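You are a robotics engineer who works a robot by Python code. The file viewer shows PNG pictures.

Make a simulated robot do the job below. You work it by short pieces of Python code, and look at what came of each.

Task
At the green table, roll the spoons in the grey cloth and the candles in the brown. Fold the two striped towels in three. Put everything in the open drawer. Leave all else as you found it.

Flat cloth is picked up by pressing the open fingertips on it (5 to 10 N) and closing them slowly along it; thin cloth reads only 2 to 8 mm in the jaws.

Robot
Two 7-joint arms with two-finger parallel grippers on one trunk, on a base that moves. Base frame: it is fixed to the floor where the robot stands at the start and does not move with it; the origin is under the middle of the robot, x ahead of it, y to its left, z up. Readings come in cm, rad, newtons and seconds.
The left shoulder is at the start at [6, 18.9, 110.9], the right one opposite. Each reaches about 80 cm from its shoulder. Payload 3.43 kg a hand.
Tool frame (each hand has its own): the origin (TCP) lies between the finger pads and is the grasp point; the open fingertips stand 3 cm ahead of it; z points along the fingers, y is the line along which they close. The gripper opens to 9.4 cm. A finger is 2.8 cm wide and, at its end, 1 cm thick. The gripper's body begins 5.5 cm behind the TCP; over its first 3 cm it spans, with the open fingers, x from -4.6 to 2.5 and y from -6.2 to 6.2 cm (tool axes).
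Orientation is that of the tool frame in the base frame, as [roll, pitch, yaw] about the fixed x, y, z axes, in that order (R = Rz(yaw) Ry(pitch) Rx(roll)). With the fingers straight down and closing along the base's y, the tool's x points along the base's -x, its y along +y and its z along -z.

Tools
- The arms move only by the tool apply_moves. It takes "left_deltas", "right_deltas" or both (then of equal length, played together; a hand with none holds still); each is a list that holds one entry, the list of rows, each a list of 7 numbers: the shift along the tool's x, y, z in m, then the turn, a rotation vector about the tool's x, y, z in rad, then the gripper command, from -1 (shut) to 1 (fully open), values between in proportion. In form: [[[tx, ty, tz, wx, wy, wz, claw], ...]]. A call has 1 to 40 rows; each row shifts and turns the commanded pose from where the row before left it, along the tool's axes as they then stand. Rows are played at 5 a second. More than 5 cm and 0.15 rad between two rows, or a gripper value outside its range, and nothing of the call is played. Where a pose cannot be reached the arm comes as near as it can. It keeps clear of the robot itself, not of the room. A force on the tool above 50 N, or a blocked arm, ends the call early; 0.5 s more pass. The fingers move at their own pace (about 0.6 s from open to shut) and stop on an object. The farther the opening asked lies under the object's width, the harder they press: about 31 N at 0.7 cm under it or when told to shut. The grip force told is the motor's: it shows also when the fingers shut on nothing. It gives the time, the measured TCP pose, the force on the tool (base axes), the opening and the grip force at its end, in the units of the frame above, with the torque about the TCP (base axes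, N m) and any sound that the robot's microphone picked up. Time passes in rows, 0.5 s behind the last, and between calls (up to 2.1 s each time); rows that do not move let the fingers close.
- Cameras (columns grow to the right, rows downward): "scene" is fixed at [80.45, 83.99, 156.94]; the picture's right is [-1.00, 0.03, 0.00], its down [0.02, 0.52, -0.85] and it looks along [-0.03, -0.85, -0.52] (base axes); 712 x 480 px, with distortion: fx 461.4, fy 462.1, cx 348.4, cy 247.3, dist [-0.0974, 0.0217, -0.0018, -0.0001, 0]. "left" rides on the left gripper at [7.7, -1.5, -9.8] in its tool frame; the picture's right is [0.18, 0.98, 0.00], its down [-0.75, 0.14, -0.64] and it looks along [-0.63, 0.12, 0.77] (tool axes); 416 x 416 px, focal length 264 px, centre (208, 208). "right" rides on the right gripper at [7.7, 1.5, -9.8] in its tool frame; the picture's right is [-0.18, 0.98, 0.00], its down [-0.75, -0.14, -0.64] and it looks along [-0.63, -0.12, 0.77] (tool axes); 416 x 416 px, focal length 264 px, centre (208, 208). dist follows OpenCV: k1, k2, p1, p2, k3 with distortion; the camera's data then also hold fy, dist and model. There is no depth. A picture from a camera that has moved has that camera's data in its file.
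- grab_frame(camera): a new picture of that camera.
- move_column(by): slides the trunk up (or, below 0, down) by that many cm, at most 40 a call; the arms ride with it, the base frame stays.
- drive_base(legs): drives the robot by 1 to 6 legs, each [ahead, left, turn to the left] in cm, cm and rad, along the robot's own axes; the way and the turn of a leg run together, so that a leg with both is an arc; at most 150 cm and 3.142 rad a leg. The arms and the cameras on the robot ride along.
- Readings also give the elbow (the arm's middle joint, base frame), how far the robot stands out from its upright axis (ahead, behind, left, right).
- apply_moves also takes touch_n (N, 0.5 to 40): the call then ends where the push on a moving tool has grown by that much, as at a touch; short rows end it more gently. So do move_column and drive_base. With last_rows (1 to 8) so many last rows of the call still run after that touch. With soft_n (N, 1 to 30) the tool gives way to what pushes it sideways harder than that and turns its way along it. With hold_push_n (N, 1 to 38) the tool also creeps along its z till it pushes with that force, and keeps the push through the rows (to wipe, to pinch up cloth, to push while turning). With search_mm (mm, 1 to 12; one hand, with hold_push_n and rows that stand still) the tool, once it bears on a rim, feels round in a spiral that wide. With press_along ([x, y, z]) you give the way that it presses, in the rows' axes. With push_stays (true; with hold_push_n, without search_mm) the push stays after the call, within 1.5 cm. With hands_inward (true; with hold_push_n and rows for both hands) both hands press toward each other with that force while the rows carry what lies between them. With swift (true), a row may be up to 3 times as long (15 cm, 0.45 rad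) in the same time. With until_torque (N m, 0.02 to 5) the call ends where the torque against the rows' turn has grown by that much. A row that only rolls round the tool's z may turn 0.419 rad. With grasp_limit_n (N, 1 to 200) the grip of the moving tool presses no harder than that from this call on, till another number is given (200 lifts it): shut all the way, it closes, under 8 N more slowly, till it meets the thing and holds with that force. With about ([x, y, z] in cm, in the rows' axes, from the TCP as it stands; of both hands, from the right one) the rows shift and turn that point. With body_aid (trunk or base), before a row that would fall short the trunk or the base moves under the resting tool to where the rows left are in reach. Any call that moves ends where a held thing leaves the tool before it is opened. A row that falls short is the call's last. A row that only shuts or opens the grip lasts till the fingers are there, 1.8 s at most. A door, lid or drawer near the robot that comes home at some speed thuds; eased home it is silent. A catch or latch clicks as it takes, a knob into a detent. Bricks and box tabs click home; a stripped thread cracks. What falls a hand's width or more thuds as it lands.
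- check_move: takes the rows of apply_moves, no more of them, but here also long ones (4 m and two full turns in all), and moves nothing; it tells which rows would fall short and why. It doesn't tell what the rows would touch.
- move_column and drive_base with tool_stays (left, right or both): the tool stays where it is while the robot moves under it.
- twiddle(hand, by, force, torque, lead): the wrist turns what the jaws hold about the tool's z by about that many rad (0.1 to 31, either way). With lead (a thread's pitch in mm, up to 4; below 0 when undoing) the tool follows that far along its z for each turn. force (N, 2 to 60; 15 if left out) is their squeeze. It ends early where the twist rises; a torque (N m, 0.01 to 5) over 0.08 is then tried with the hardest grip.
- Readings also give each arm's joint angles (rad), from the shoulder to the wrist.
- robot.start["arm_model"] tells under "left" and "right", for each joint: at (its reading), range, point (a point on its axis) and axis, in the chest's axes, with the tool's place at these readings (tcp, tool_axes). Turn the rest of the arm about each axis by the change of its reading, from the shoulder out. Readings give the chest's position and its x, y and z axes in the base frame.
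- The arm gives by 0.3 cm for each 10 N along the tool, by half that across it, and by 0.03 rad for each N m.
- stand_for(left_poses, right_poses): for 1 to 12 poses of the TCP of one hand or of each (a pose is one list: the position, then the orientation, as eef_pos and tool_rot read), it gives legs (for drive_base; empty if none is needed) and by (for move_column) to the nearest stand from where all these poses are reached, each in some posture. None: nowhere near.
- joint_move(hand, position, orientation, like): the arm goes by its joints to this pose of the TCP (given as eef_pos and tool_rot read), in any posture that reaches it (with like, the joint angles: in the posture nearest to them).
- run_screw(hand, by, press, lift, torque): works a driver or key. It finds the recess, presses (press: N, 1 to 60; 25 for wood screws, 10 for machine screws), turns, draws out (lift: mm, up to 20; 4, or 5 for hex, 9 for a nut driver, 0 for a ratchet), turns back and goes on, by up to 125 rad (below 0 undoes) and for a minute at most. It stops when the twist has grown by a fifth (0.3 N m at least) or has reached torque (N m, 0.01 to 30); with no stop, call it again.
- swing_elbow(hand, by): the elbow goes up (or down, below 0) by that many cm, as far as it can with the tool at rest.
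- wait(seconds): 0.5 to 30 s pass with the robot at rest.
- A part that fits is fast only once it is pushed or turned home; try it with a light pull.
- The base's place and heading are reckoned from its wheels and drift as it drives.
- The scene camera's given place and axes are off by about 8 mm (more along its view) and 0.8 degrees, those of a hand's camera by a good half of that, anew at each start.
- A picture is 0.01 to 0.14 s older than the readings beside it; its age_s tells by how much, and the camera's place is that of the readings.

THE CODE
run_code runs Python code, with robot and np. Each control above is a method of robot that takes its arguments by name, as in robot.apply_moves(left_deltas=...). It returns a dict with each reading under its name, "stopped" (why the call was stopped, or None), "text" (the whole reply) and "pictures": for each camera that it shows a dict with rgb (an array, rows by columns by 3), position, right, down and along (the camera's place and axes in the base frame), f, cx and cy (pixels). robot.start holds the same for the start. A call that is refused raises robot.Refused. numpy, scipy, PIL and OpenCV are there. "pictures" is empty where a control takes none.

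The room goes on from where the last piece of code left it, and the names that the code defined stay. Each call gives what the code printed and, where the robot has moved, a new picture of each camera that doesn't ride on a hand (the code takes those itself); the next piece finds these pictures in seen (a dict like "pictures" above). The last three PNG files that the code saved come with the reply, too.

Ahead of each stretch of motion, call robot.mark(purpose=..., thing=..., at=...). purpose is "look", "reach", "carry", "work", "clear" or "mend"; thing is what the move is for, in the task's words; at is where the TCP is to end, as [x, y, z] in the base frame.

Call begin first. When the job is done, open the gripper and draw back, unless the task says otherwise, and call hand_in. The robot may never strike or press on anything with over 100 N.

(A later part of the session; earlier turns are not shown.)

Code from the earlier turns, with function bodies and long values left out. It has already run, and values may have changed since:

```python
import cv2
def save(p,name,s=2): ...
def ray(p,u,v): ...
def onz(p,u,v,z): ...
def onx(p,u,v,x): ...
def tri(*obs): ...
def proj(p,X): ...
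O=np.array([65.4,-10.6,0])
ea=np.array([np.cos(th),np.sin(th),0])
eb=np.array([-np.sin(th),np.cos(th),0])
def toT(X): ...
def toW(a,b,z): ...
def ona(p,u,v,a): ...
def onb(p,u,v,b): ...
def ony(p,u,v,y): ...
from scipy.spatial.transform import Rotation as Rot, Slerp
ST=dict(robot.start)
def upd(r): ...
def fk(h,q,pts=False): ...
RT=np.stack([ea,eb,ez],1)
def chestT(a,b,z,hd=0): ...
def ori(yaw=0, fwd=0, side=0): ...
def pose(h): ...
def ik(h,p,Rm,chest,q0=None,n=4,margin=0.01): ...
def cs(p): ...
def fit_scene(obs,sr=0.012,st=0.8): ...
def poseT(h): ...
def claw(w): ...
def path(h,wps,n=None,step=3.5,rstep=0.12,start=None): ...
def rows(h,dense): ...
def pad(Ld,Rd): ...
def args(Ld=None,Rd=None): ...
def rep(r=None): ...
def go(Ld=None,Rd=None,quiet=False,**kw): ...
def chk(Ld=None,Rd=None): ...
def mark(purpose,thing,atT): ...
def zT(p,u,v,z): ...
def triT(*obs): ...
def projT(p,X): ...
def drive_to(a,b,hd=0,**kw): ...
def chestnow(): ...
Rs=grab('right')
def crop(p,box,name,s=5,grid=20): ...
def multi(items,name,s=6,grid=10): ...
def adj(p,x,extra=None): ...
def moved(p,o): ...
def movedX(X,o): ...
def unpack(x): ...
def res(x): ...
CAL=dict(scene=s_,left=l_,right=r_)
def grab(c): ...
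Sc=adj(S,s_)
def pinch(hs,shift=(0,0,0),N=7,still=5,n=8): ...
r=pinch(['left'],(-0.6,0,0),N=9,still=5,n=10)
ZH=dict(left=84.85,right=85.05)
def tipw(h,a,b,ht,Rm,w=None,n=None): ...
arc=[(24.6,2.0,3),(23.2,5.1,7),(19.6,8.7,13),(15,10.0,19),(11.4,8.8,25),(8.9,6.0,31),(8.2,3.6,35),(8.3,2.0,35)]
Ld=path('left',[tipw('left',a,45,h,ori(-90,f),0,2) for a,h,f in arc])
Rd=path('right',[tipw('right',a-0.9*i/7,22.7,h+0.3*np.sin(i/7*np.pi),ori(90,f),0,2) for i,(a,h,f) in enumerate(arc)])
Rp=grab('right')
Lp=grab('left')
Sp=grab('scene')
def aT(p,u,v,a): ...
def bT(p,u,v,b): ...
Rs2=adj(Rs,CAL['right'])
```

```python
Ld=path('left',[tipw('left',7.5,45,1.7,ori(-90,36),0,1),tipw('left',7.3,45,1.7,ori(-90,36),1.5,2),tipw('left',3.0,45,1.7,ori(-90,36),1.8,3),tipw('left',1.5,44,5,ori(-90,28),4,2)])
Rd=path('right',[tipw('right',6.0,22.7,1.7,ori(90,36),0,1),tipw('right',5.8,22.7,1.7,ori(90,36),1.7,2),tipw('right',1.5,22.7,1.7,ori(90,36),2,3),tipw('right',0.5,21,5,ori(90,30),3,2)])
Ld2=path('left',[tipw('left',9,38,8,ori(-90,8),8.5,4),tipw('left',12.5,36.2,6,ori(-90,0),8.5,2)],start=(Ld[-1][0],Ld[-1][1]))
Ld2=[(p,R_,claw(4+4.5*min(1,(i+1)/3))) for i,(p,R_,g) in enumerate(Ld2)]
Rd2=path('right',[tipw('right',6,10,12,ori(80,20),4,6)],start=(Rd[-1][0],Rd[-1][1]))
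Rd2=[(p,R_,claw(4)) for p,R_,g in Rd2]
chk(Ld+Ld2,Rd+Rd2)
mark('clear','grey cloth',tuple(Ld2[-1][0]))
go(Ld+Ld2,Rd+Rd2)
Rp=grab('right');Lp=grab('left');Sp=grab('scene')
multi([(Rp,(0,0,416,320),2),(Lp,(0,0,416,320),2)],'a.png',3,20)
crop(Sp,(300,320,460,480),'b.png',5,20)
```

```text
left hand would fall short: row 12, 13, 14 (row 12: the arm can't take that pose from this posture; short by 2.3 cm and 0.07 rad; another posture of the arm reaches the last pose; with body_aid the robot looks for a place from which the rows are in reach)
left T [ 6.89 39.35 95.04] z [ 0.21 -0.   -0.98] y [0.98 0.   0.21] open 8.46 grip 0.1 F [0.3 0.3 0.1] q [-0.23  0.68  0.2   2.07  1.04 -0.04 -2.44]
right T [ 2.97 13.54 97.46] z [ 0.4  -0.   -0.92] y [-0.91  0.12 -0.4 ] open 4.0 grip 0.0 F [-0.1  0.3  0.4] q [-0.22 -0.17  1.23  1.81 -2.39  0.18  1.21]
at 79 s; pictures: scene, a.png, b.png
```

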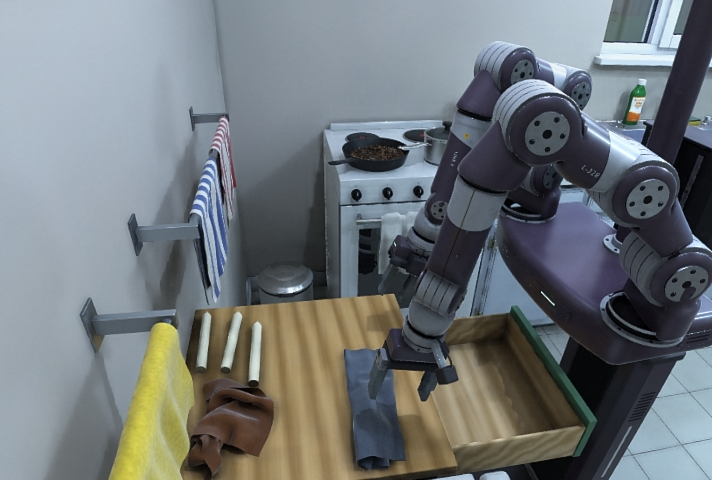

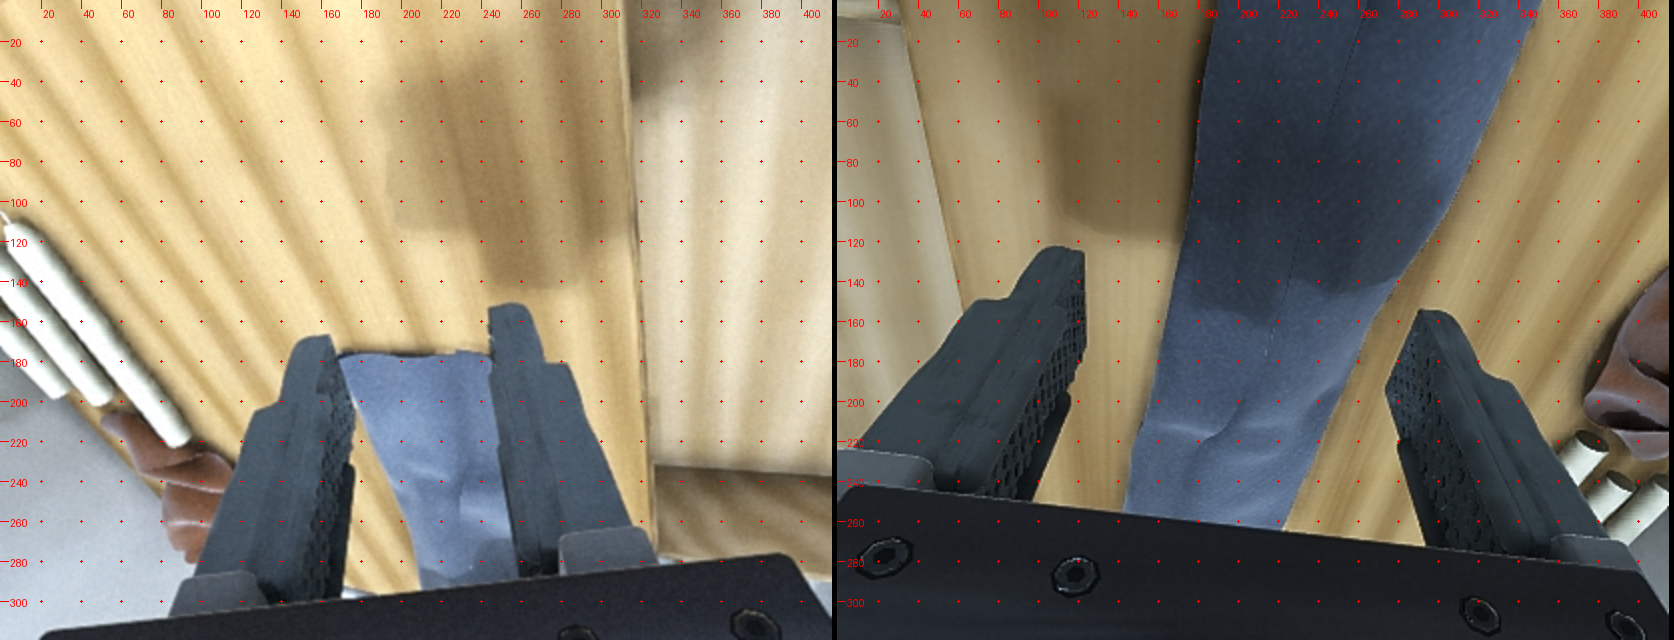

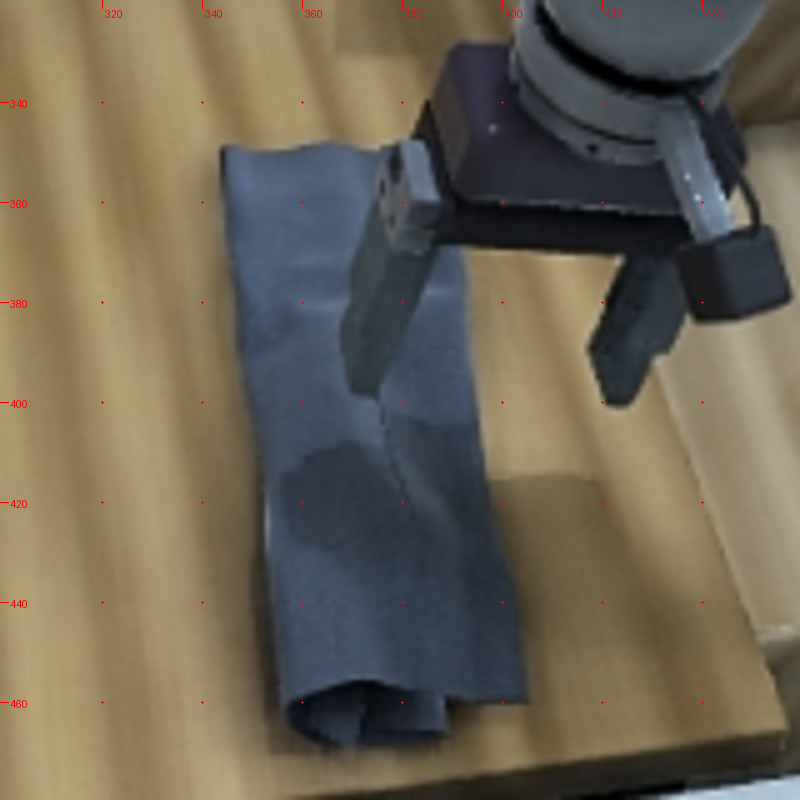

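```python
def enh(p):
    q=dict(p);im=p['rgb'].astype(float);g=cv2.GaussianBlur(im,(0,0),0.7);lo=cv2.GaussianBlur(im,(0,0),12)
    q['rgb']=np.clip(128+3.0*(g-lo)+0.4*(lo-128),0,255).astype(np.uint8);return q
multi([(enh(Lp),(130,0,360,270),3.5),(enh(Rp),(160,160,270,300),6)],'a.png',3,20)
multi([(enh(Sp),(335,335,415,475),7),(Sp,(345,435,415,475),14)],'b.png',3,10)
print(r['text'][-300:])
```

```text
w a turn about the tool's z of: [1.396, -4.538]
trunk travel left (down, up): [-78.0, 21.0]
robot x, y, heading: [28.23, 11.42, 0.161]
stands out: [66.0, 25.0, 26.0, 27.0]
chest position: [28.29, 11.19, 120.81]
chest axes: [[0.9863, 0.1648, -0.0016], [-0.1648, 0.9863, 0.0001], [0.0016, 0.0002, 1.0]]
at 79 s; pictures: a.png, b.png
```

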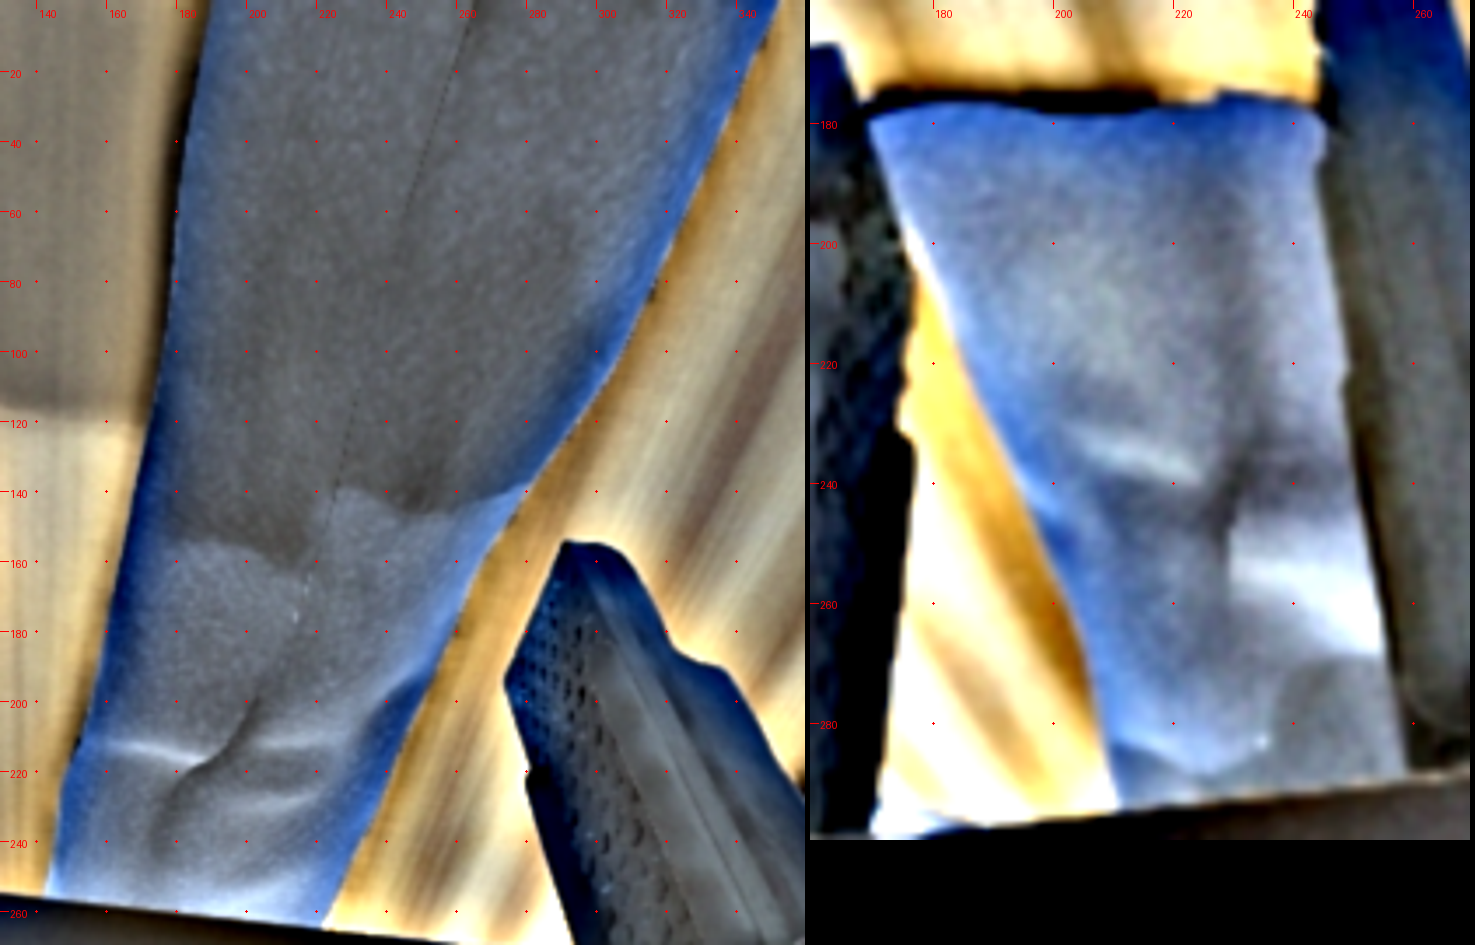

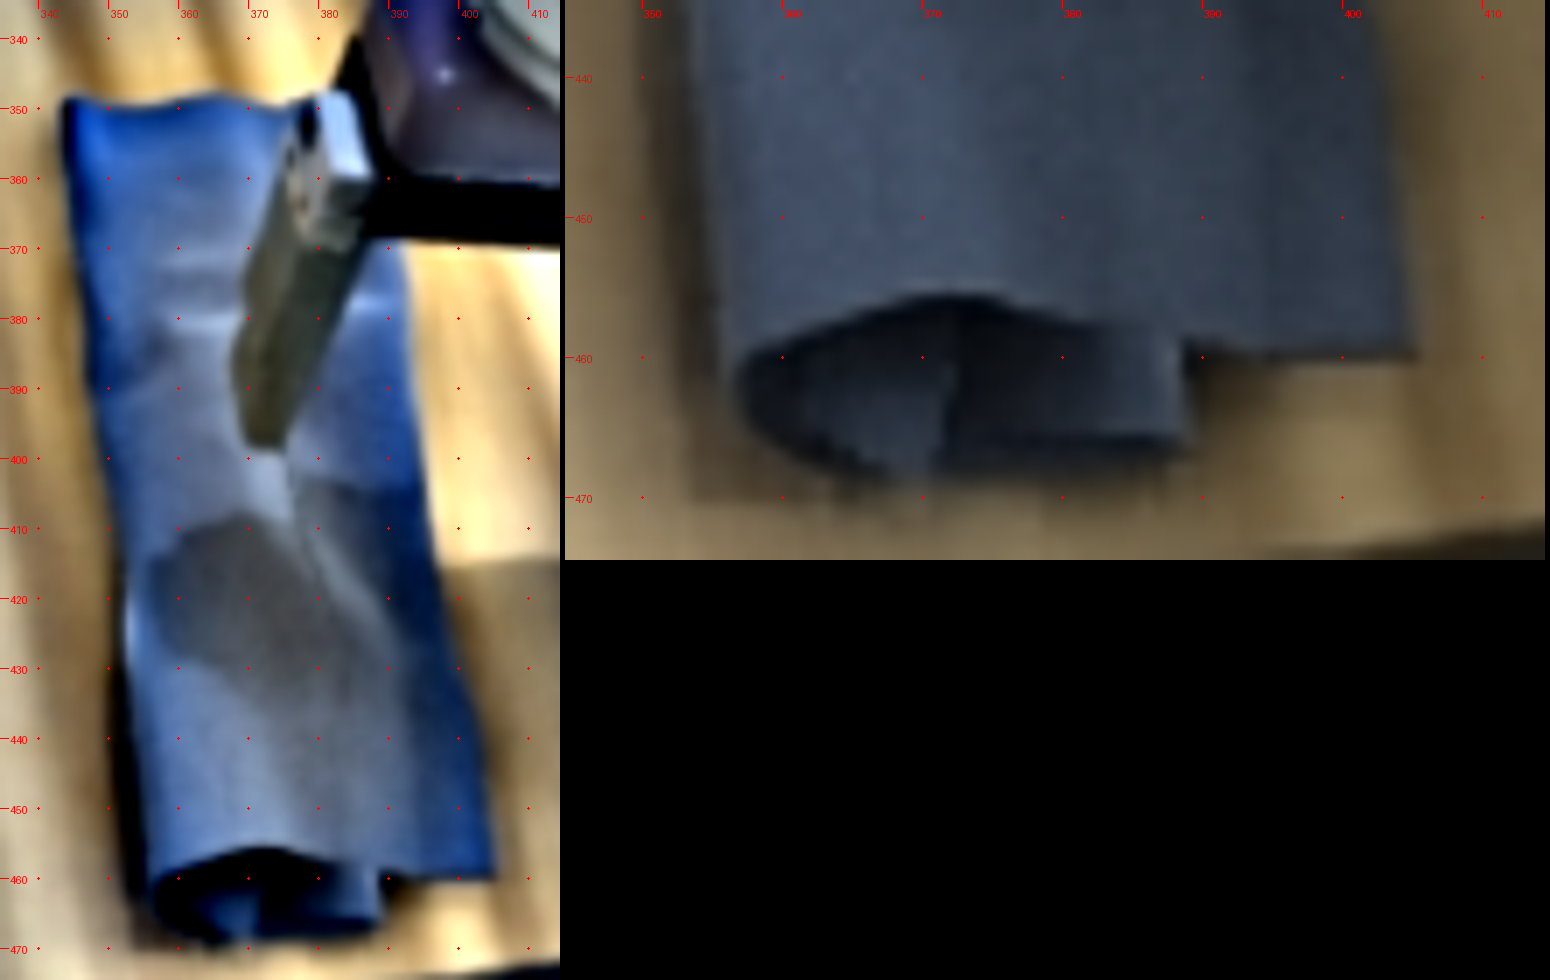

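```python
print('hem edge L',[zT(Lp,u,v,z) for u,v,z in [(264,2,86.5),(245,60,87),(224,145,86.5)]],'fold L',[zT(Lp,u,v,85) for u,v in [(187,0),(175,110),(160,185),(143,255)]])
print('R',[zT(Rp,u,v,85.2) for u,v in [(228,175),(245,177),(169,178)]])
print('S',[zT(Sp,u,v,85.2) for u,v in [(405,460),(388.5,466),(357,462),(392,372),(343,349)]])
def jmove(h,pT,Rm,q0=None):
    q,e=ik(h,pT,Rm,chestnow(),q0=q0,n=1)
    print('ik',q,e)
    r=upd(robot.joint_move(hand=h,position=[float(x) for x in toW(*pT)],orientation=[float(x) for x in Rot.from_matrix(RT@Rm).as_euler('xyz')],like=[float(x) for x in q]))
    rep(r);return r
Ld=path('left',[tipw('left',11.7,45.6,3.5,ori(-90,0),2.8,6)])
Rd=path('right',[tipw('right',9.5,22.5,3.5,ori(90,0),2.8,8)])
chk(Ld,None);chk(None,Rd)
```

```text
hem edge L [array([10.75, 46.27, 86.5 ]), array([10.29, 43.38, 87.  ]), array([10.5 , 37.36, 86.5 ])] fold L [array([ 6.7 , 45.52, 85.  ]), array([ 6.7, 39.1, 85. ]), array([ 6.1 , 32.28, 85.  ]), array([ 4.91, 22.61, 85.  ])]
R [array([ 8.18, 19.82, 85.2 ]), array([ 6.43, 20.1 , 85.2 ]), array([15.68, 20.09, 85.2 ])]
S [array([ 7.68, 47.49, 85.2 ]), array([10.73, 48.26, 85.2 ]), array([15.95, 46.86, 85.2 ]), array([ 5.84, 27.05, 85.2 ]), array([15.19, 19.14, 85.2 ])]
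left hand would fall short: row 1, 2, 3, 4, 5, 6 (row 1: the arm can't take that pose from this posture; short by 0.5 cm and 0.017 rad; another posture of the arm reaches the last pose; with body_aid the robot looks for a place from which the rows are in reach)
every row is in reach
at 79 s; pictures: scene
```

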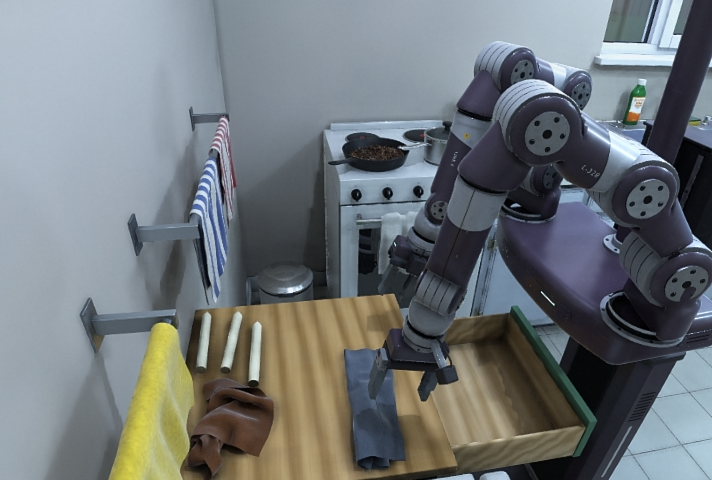

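```python
mark('mend','grey cloth',(11.6,45.6,88))
p,Rm,_=tipw('left',11.6,45.6,6,ori(-90,0))
jmove('left',p,Rm,q0=[-0.05,0.8,0.35,1.5,0,0.5,-1.57])
Ld=path('left',[tipw('left',11.6,45.7,4,ori(-90,0.5),2.8,5),tipw('left',11.6,45.7,0.6,ori(-90,0.5),2.8,4)])
Rd=path('right',[tipw('right',9.3,22.3,4,ori(90,0.5),2.8,7),tipw('right',9.3,22.3,0.6,ori(90,0.5),2.8,2)])
t=robot.check_move(**args(Ld,Rd))['text'];print(t)
if t.startswith('every'):
    go(Ld,Rd)
Rp=grab('right');Lp=grab('left');Sp=grab('scene')
multi([(Rp,(60,40,360,300),3),(Lp,(60,40,360,300),3)],'a.png',3,20)
```

```text
ik [-0.04  0.74  0.37  1.57  0.    0.47 -1.6 ] 0.0
left T [11.62 45.65 93.95] z [-0. -0. -1.] y [ 1. -0. -0.] open 8.46 grip 0.1 F [0.4 0.1 0.2] q [-0.04  1.   -0.17  1.89  0.    0.42 -1.6 ]
right T [ 2.94 13.55 97.48] z [ 0.4  -0.   -0.92] y [-0.91  0.12 -0.4 ] open 4.0 grip 0.0 F [-0.5  0.4  0.3] q [-0.23 -0.18  1.24  1.82 -2.39  0.18  1.21]
every row is in reach
left T [11.55 45.67 88.37] z [ 0.01  0.   -1.  ] y [1.   0.   0.01] open 2.86 grip 0.8 F [0.1 0.2 1.8] q [-0.04  1.15 -0.17  1.84  0.    0.31 -1.59]
right T [ 9.27 22.32 88.62] z [ 0.01  0.   -1.  ] y [-1.    0.   -0.01] open 2.8 grip 0.2 F [0.3 0.6 0.3] q [-0.33  0.93  0.2   1.72  0.    0.28 -1.18]
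at 85 s; pictures: scene, a.png
```

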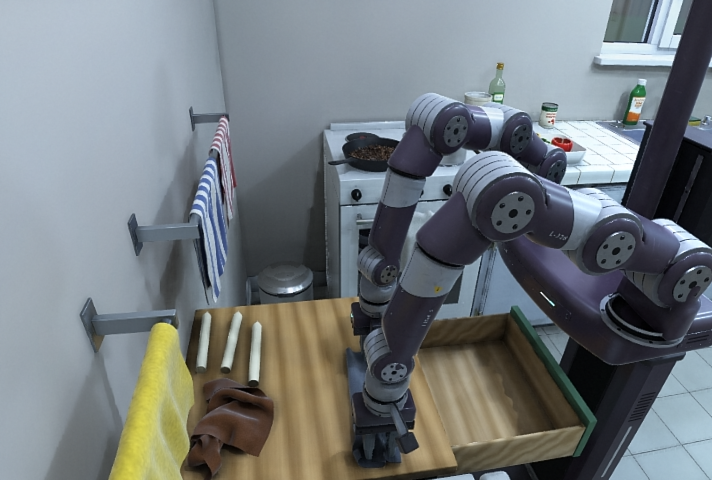

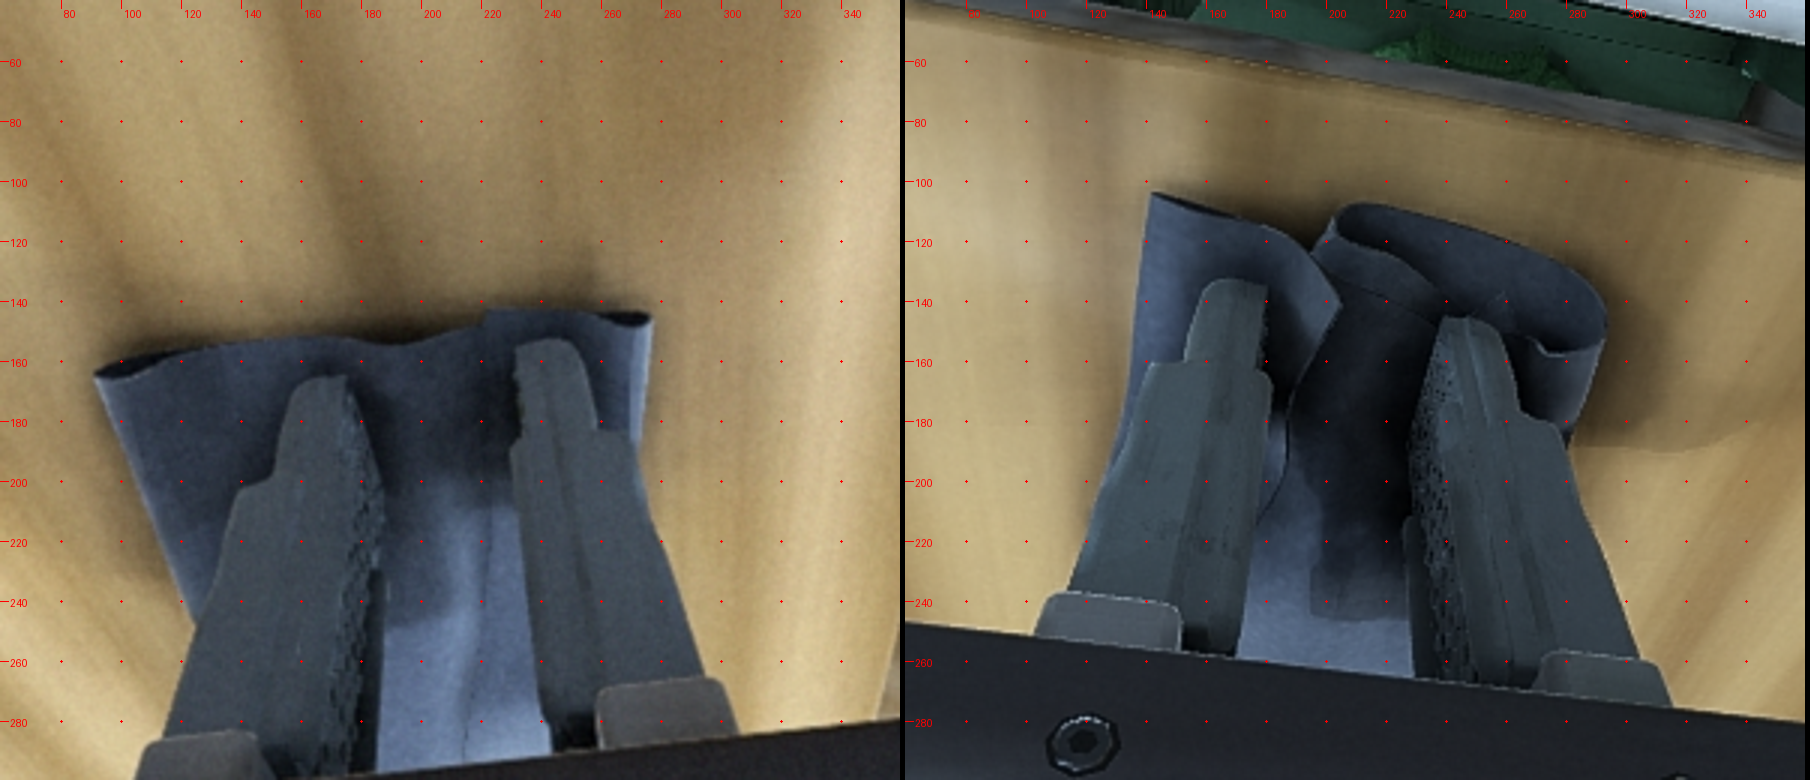

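```python
def spread(h,yaw,b,a_front,dz,ws,ht0=0.15):
    out=[]
    for w in ws:
        f=np.degrees(np.arcsin(dz/(w+1)))
        out.append(tipw(h,a_front-w/2,b,ht0+dz/2,ori(yaw,f),w,1))
    return out
ws=[2.86,2.86,2.86,2.86]+list(np.linspace(3.4,9.4,12))
Ld=path('left',spread('left',-90,45.7,13.0,0.35,ws,0.1))
Rd=path('right',spread('right',90,22.3,10.7,0.06,ws,0.2))
r=go(Ld,Rd,hold_push_n=3)
Rp=grab('right');Lp=grab('left');Sp=grab('scene')
multi([(Rp,(60,40,400,300),2.5),(Lp,(20,40,360,300),2.5)],'a.png',3,20)
crop(Sp,(320,320,460,480),'b.png',5,20)
```

```text
left T [ 8.21 45.67 88.21] z [ 0.03  0.   -1.  ] y [1.   0.   0.03] open 9.38 grip 0.0 F [ 1.  -0.4  3.1] q [-0.04  1.08 -0.11  1.98 -0.02  0.15 -1.57]
right T [ 6.04 22.33 88.26] z [ 0.01  0.   -1.  ] y [-1.   -0.   -0.01] open 9.41 grip 0.1 F [0.7 0.8 3. ] q [-0.37  0.88  0.25  1.81 -0.03  0.18 -1.12]
at 89 s; pictures: scene, a.png, b.png
```

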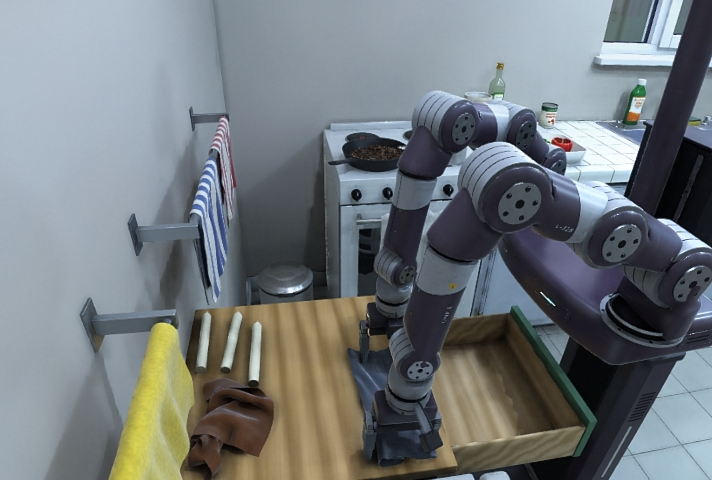

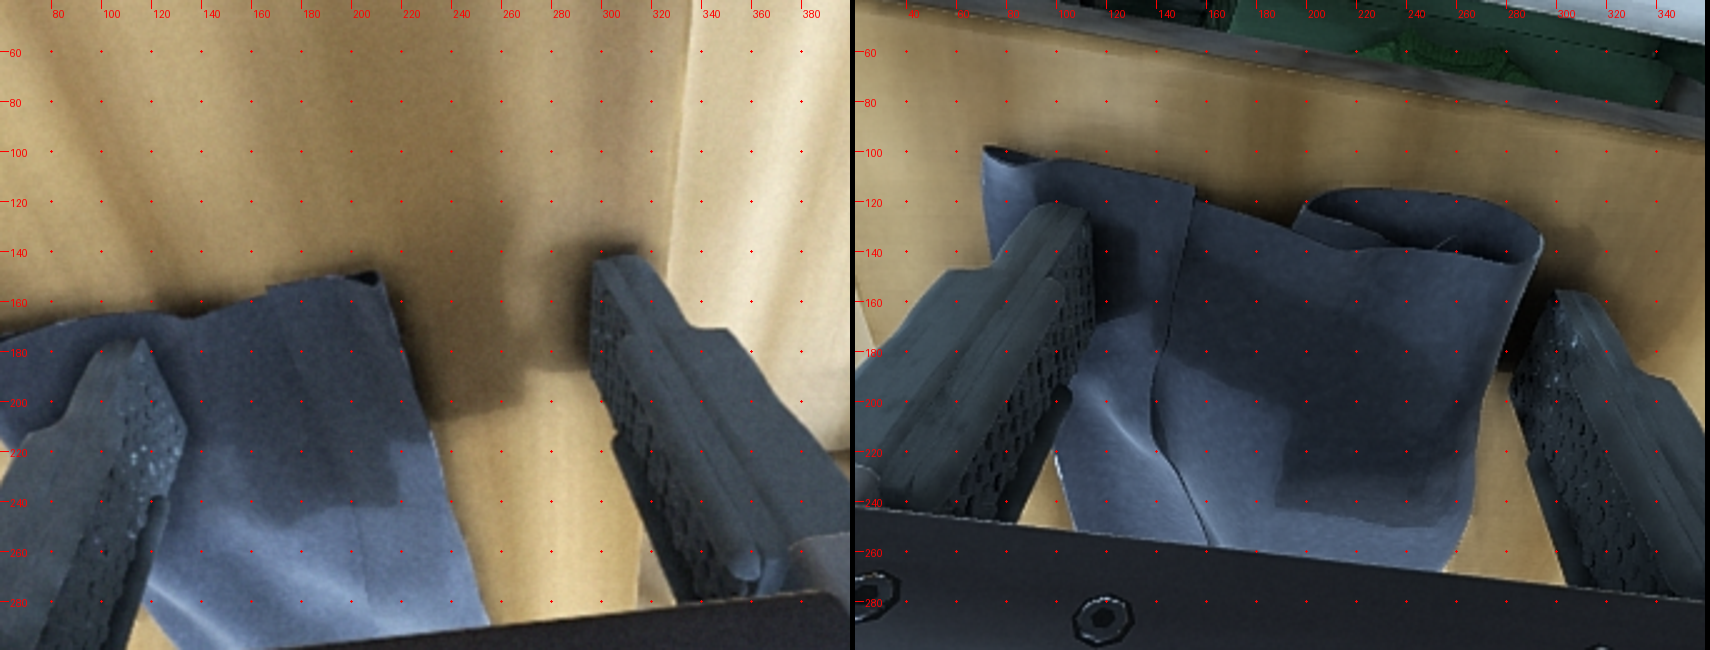

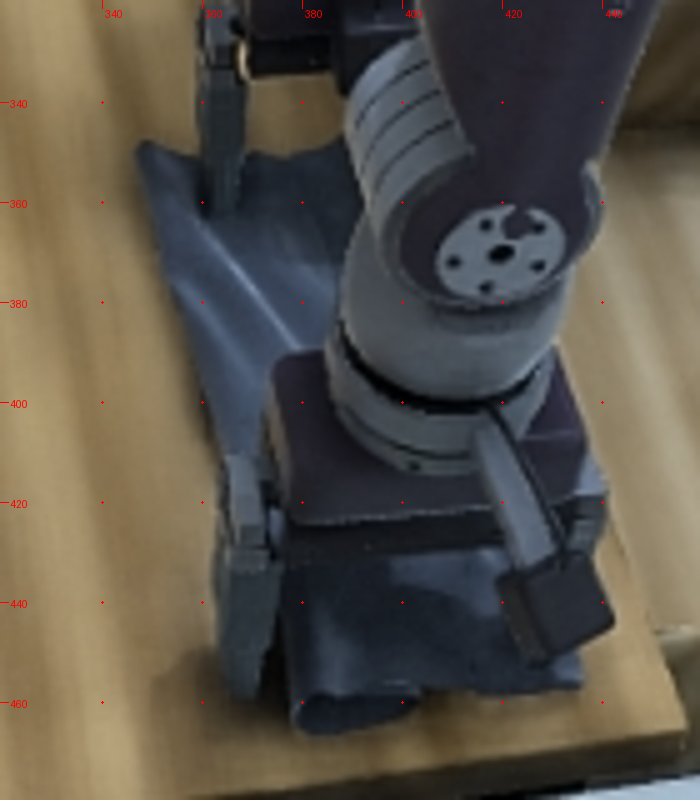

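```python
mark('reach','grey cloth',(10.5,35,93))
Ld=path('left',[tipw('left',8.3,45.7,3.5,ori(-90,0),None,2),tipw('left',10,42,6,ori(-90,0),6,2),tipw('left',10.5,36,5.5,ori(-90,0),5.5,2)])
Rd=path('right',[tipw('right',6.2,22.3,3.5,ori(90,0),None,2),tipw('right',8,17,6,ori(90,0),None,2),tipw('right',9,12,7,ori(90,0),None,2)])
def run(Ld=None,Rd=None,**kw):
    t=robot.check_move(**args(Ld,Rd))['text']
    if not t.startswith('every'): print('NOT RUN:',t); return None
    return go(Ld,Rd,**kw)
run(Ld,Rd)
def look(sb=(320,320,460,480),ss=5):
    global Rp,Lp,Sp
    Rp=grab('right');Lp=grab('left');Sp=grab('scene')
    multi([(Rp,(0,0,416,320),2),(Lp,(0,0,416,320),2)],'a.png',3,20)
    crop(Sp,sb,'b.png',ss,20)
look()
```

```text
left T [10.41 35.96 93.3 ] z [ 0.  0. -1.] y [ 1. -0.  0.] open 5.46 grip 0.0 F [0.1 0.1 0.3] q [-0.28  1.   -0.15  1.9  -0.01  0.39 -1.35]
right T [ 9.02 12.02 94.87] z [-0. -0. -1.] y [-1. -0.  0.] open 9.41 grip 0.2 F [ 0.1  0.3 -0.2] q [-0.08  0.7   0.22  1.9  -0.01  0.32 -1.42]
at 91 s; pictures: scene, a.png, b.png
```

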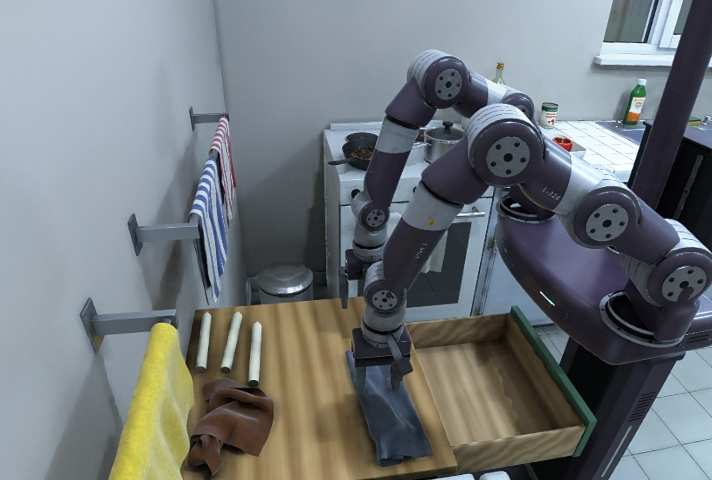

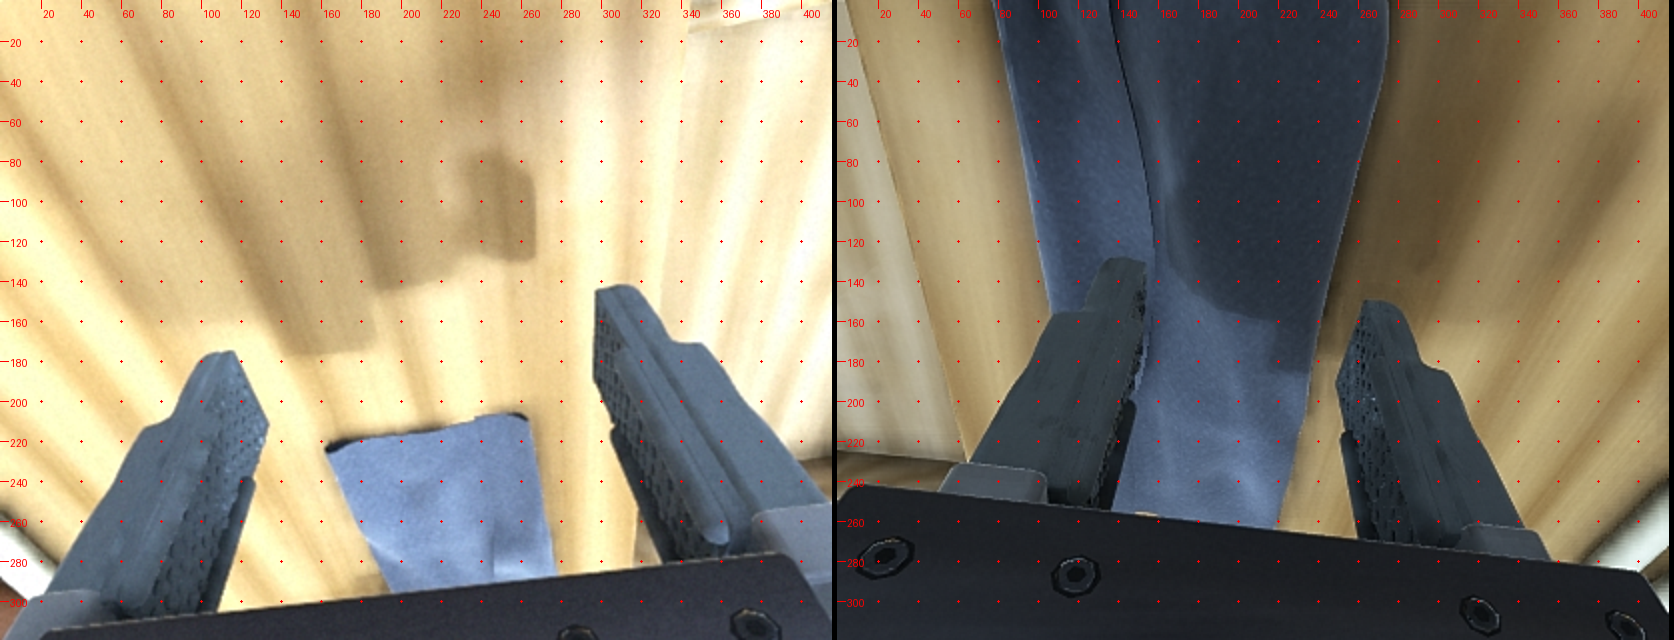

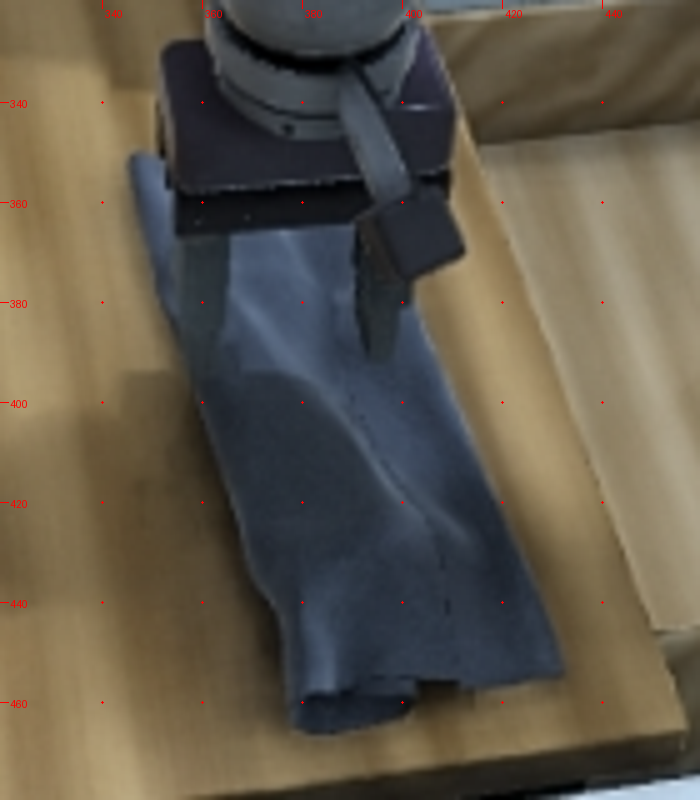

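```python
print('hem edge',[zT(Lp,u,v,85.8) for u,v in [(137,5),(150,60),(157,110),(155,160),(150,190)]])
print('tail fold',[zT(Lp,u,v,85) for u,v in [(78,0),(92,80),(106,155)]])
print('front',[zT(Lp,u,v,86) for u,v in [(275,5),(272,40),(255,100),(240,160),(233,200),(220,260)]])
print('ridge',[zT(Lp,u,v,87) for u,v in [(160,60),(167,100),(190,190),(200,235)]])
print('S front',[zT(Sp,u,v,85.8) for u,v in [(345.5,351),(352,378),(360,402),(370,432),(375,442),(378,464)]])
print('S ridge',[zT(Sp,u,v,86.8) for u,v in [(366,378),(380,394),(398,416),(410,426)]],'S hem',[zT(Sp,u,v,85.5) for u,v in [(390,397),(398,414),(407,428),(410,452)]])
multi([(enh(Lp),(60,0,300,270),3.5),(enh(Sp),(340,345,440,470),7)],'a.png',3,20)
```

```text
hem edge [array([ 5.75, 41.68, 85.8 ]), array([ 6.51, 39.28, 85.8 ]), array([ 7.06, 36.48, 85.8 ]), array([ 7.12, 32.79, 85.8 ]), array([ 6.87, 29.98, 85.8 ])]
tail fold [array([ 2.53, 41.27, 85.  ]), array([ 2.86, 37.33, 85.  ]), array([ 3.37, 32.09, 85.  ])]
front [array([12.67, 42.94, 86.  ]), array([13.02, 41.47, 86.  ]), array([13.04, 38.25, 86.  ]), array([13.2 , 33.98, 86.  ]), array([13.58, 30.29, 86.  ]), array([14.13, 22.59, 86.  ])]
ridge [array([ 7.21, 39.64, 87.  ]), array([ 7.74, 37.63, 87.  ]), array([ 9.94, 31.42, 87.  ]), array([11.43, 26.82, 87.  ])]
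S front [array([14.8 , 20.43, 85.8 ]), array([14.4 , 28.27, 85.8 ]), array([13.67, 34.53, 85.8 ]), array([12.85, 41.5 , 85.8 ]), array([12.31, 43.69, 85.8 ]), array([12.54, 48.04, 85.8 ])]
S ridge [array([11.75, 29.5 , 86.8 ]), array([ 9.7 , 33.88, 86.8 ]), array([ 7.32, 39.4 , 86.8 ]), array([ 5.63, 41.85, 86.8 ])] S hem [array([ 7.62, 33.76, 85.5 ]), array([ 6.92, 37.96, 85.5 ]), array([ 5.94, 41.26, 85.5 ]), array([ 6.54, 46.25, 85.5 ])]
at 91 s; pictures: a.png
```

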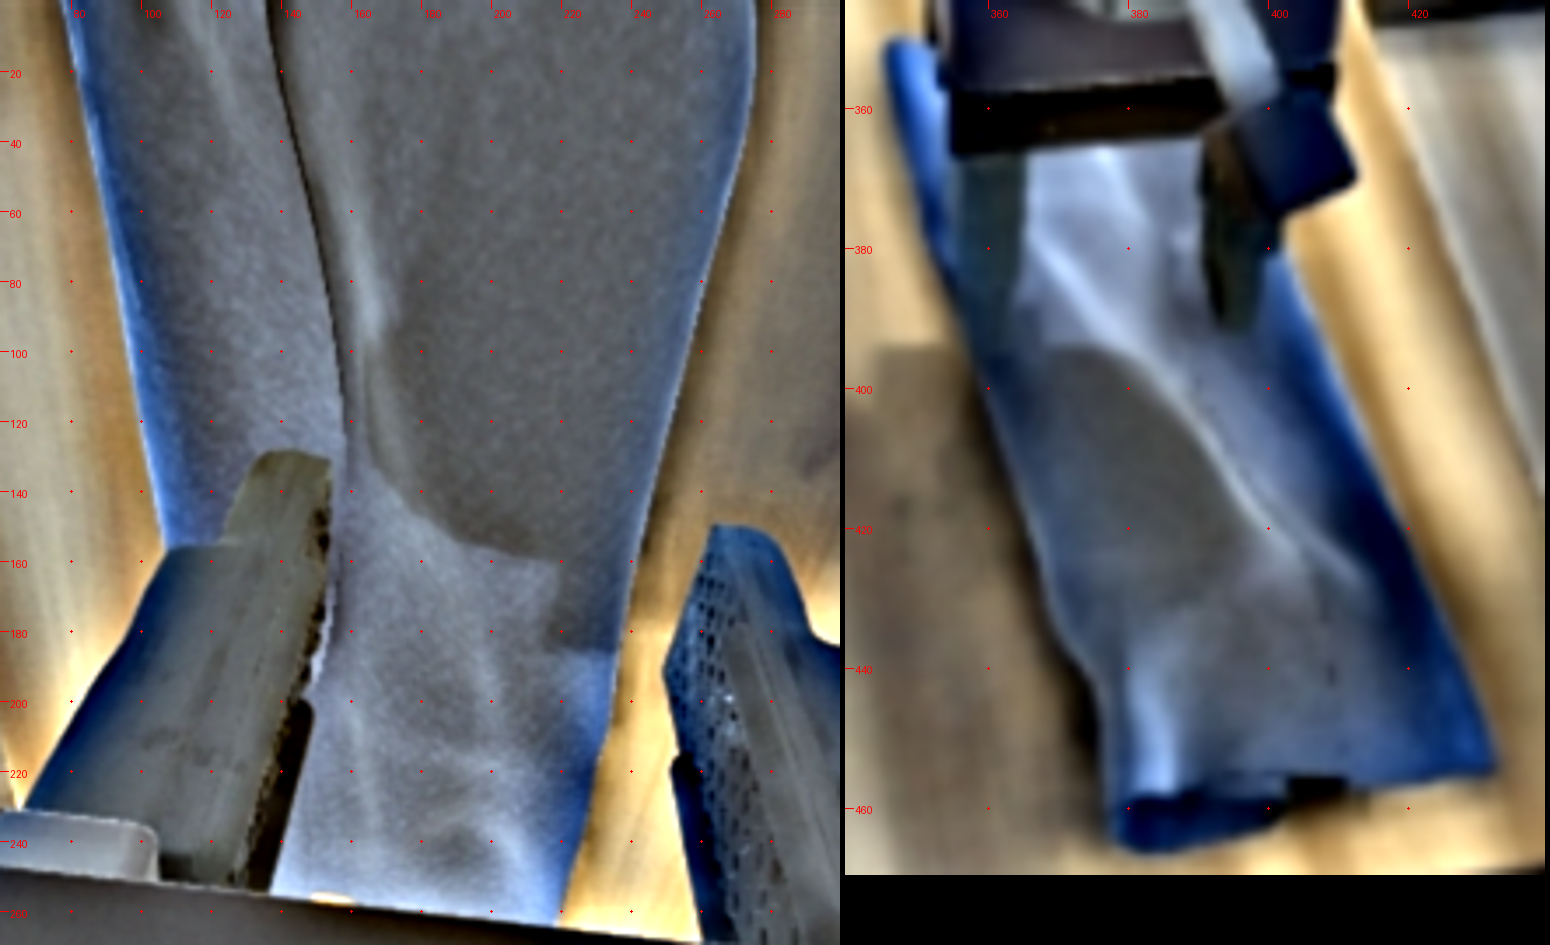

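```python
Rg=ori(-86,0)
run(path('left',[tipw('left',11.3,34.5,2.5,Rg,5.3,2),tipw('left',11.3,34.5,0.35,Rg,5.3,3)]),None,touch_n=6)
p,Rm=poseT('left')
mark('work','grey cloth',(11,34.5,97))
go(path('left',[((11.1,34.5,p[2]+0.05),Rg,0,6),(None,None,0,2)]),None)
Lp1=grab('left')
if ST['left_opening']>0.5:
    run(path('left',[((11.5,34.5,p[2]+3),Rg,0,2),((12.5,34.5,p[2]+9.5),ori(-88,0),0,3)]),None)
look((320,300,460,480))
```

```text
left T [11.34 34.54 88.18] z [ 0. -0. -1.] y [1.   0.07 0.  ] open 5.46 grip 0.1 F [ 0.2 -0.   0.1] q [-0.3   1.15 -0.13  1.77  0.01  0.35 -1.27]
right T [ 9.02 12.02 94.89] z [-0. -0. -1.] y [-1. -0.  0.] open 9.41 grip 0.0 F [0.1 0.4 0. ] q [-0.08  0.7   0.22  1.9  -0.01  0.32 -1.42]
left T [11.12 34.48 88.37] z [ 0. -0. -1.] y [1.   0.07 0.  ] open 0.9 grip 31.1 F [0.8 0.2 2.7] q [-0.3   1.14 -0.12  1.78  0.01  0.34 -1.27]
right T [ 9.02 12.02 94.89] z [-0. -0. -1.] y [-1. -0.  0.] open 9.41 grip 0.0 F [ 0.1  0.4 -0.1] q [-0.08  0.7   0.22  1.9  -0.01  0.32 -1.42]
left T [12.42 34.5  97.65] z [-0. -0. -1.] y [ 1.    0.04 -0.  ] open 0.67 grip 26.9 F [ 0.1  0.3 -1.5] q [-0.3   0.94 -0.17  1.82  0.    0.56 -1.3 ]
right T [ 9.02 12.02 94.89] z [-0. -0. -1.] y [-1. -0.  0.] open 9.41 grip 0.1 F [ 0.   0.3 -0.1] q [-0.08  0.7   0.22  1.9  -0.01  0.32 -1.42]
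at 105 s; pictures: scene, a.png, b.png
```

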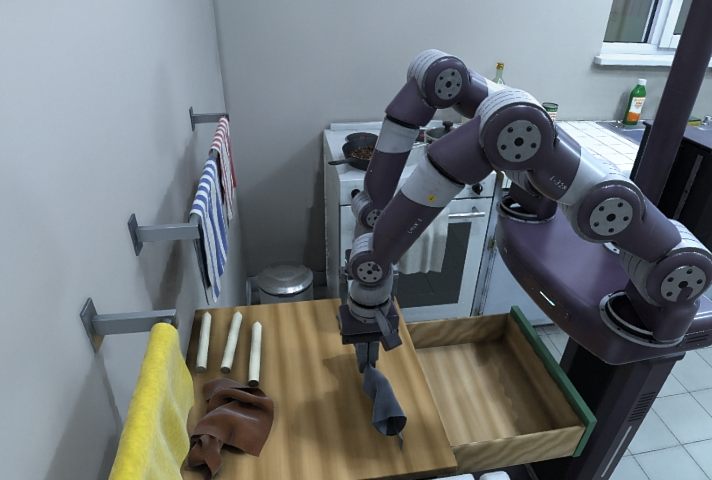

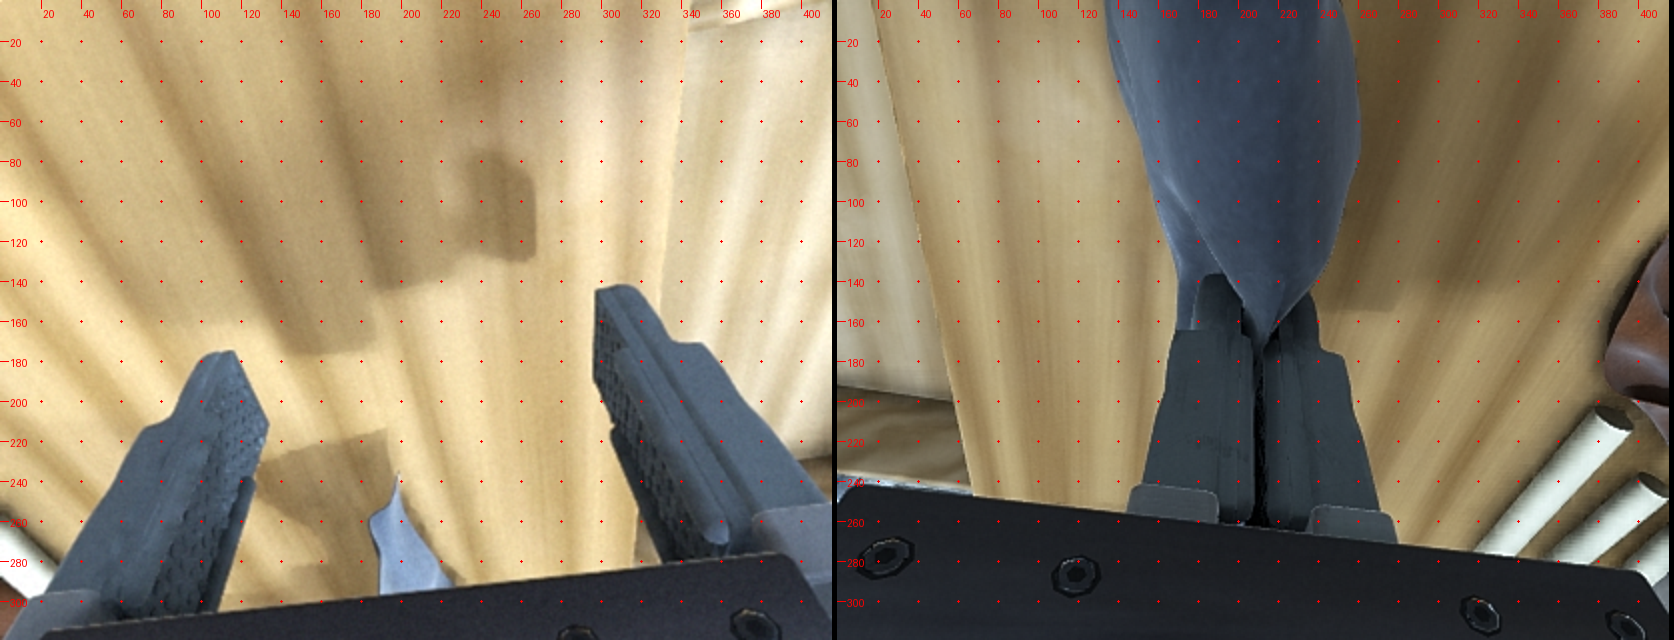

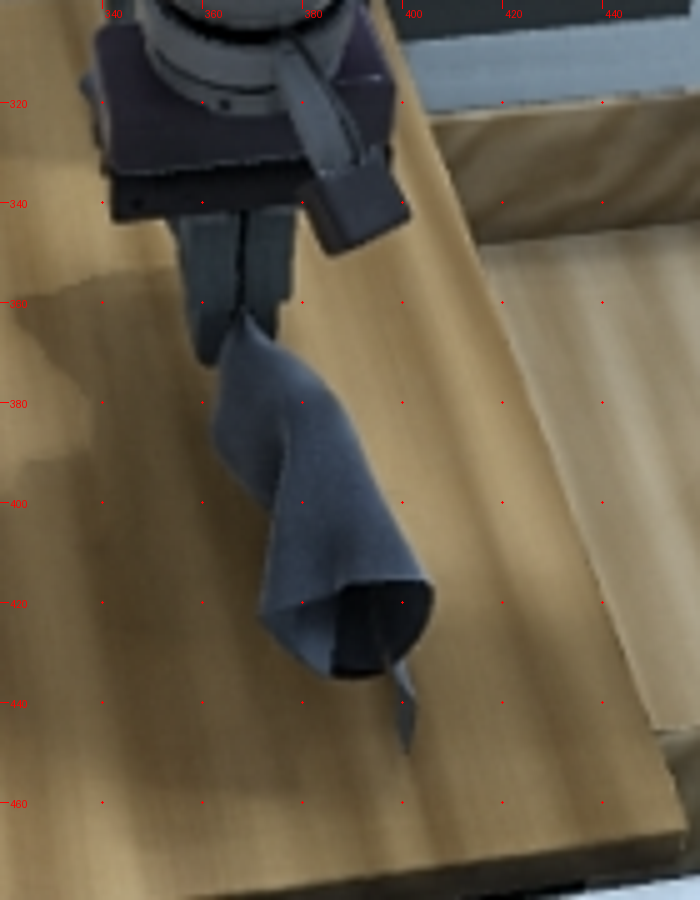

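```python
print([bT(Sp,u,v,b) for u,v,b in [(401,450,46),(401,450,47),(388,435,47),(388,416,47),(406,418,47),(372,421,47)]])
print([bT(Rp,u,v,b) for u,v,b in [(199,235,20),(199,235,21),(185,259,21),(193,251,21)]])
multi([(enh(Lp),(110,0,290,200),4),(Rp,(160,200,250,300),6),(Sp,(350,350,420,460),7)],'a.png',3,10)
```

```text
[array([ 8.1, 46. , 86. ]), array([ 8.5, 47. , 87.5]), array([11. , 47. , 92.1]), array([11.3, 47. , 97. ]), array([ 8.3, 47. , 96. ]), array([13.8, 47. , 96.2])]
[array([11.3, 20. , 87.8]), array([11.5, 21. , 86.8]), array([12.6, 21. , 89.5]), array([12. , 21. , 88.7])]
at 105 s; pictures: a.png
```

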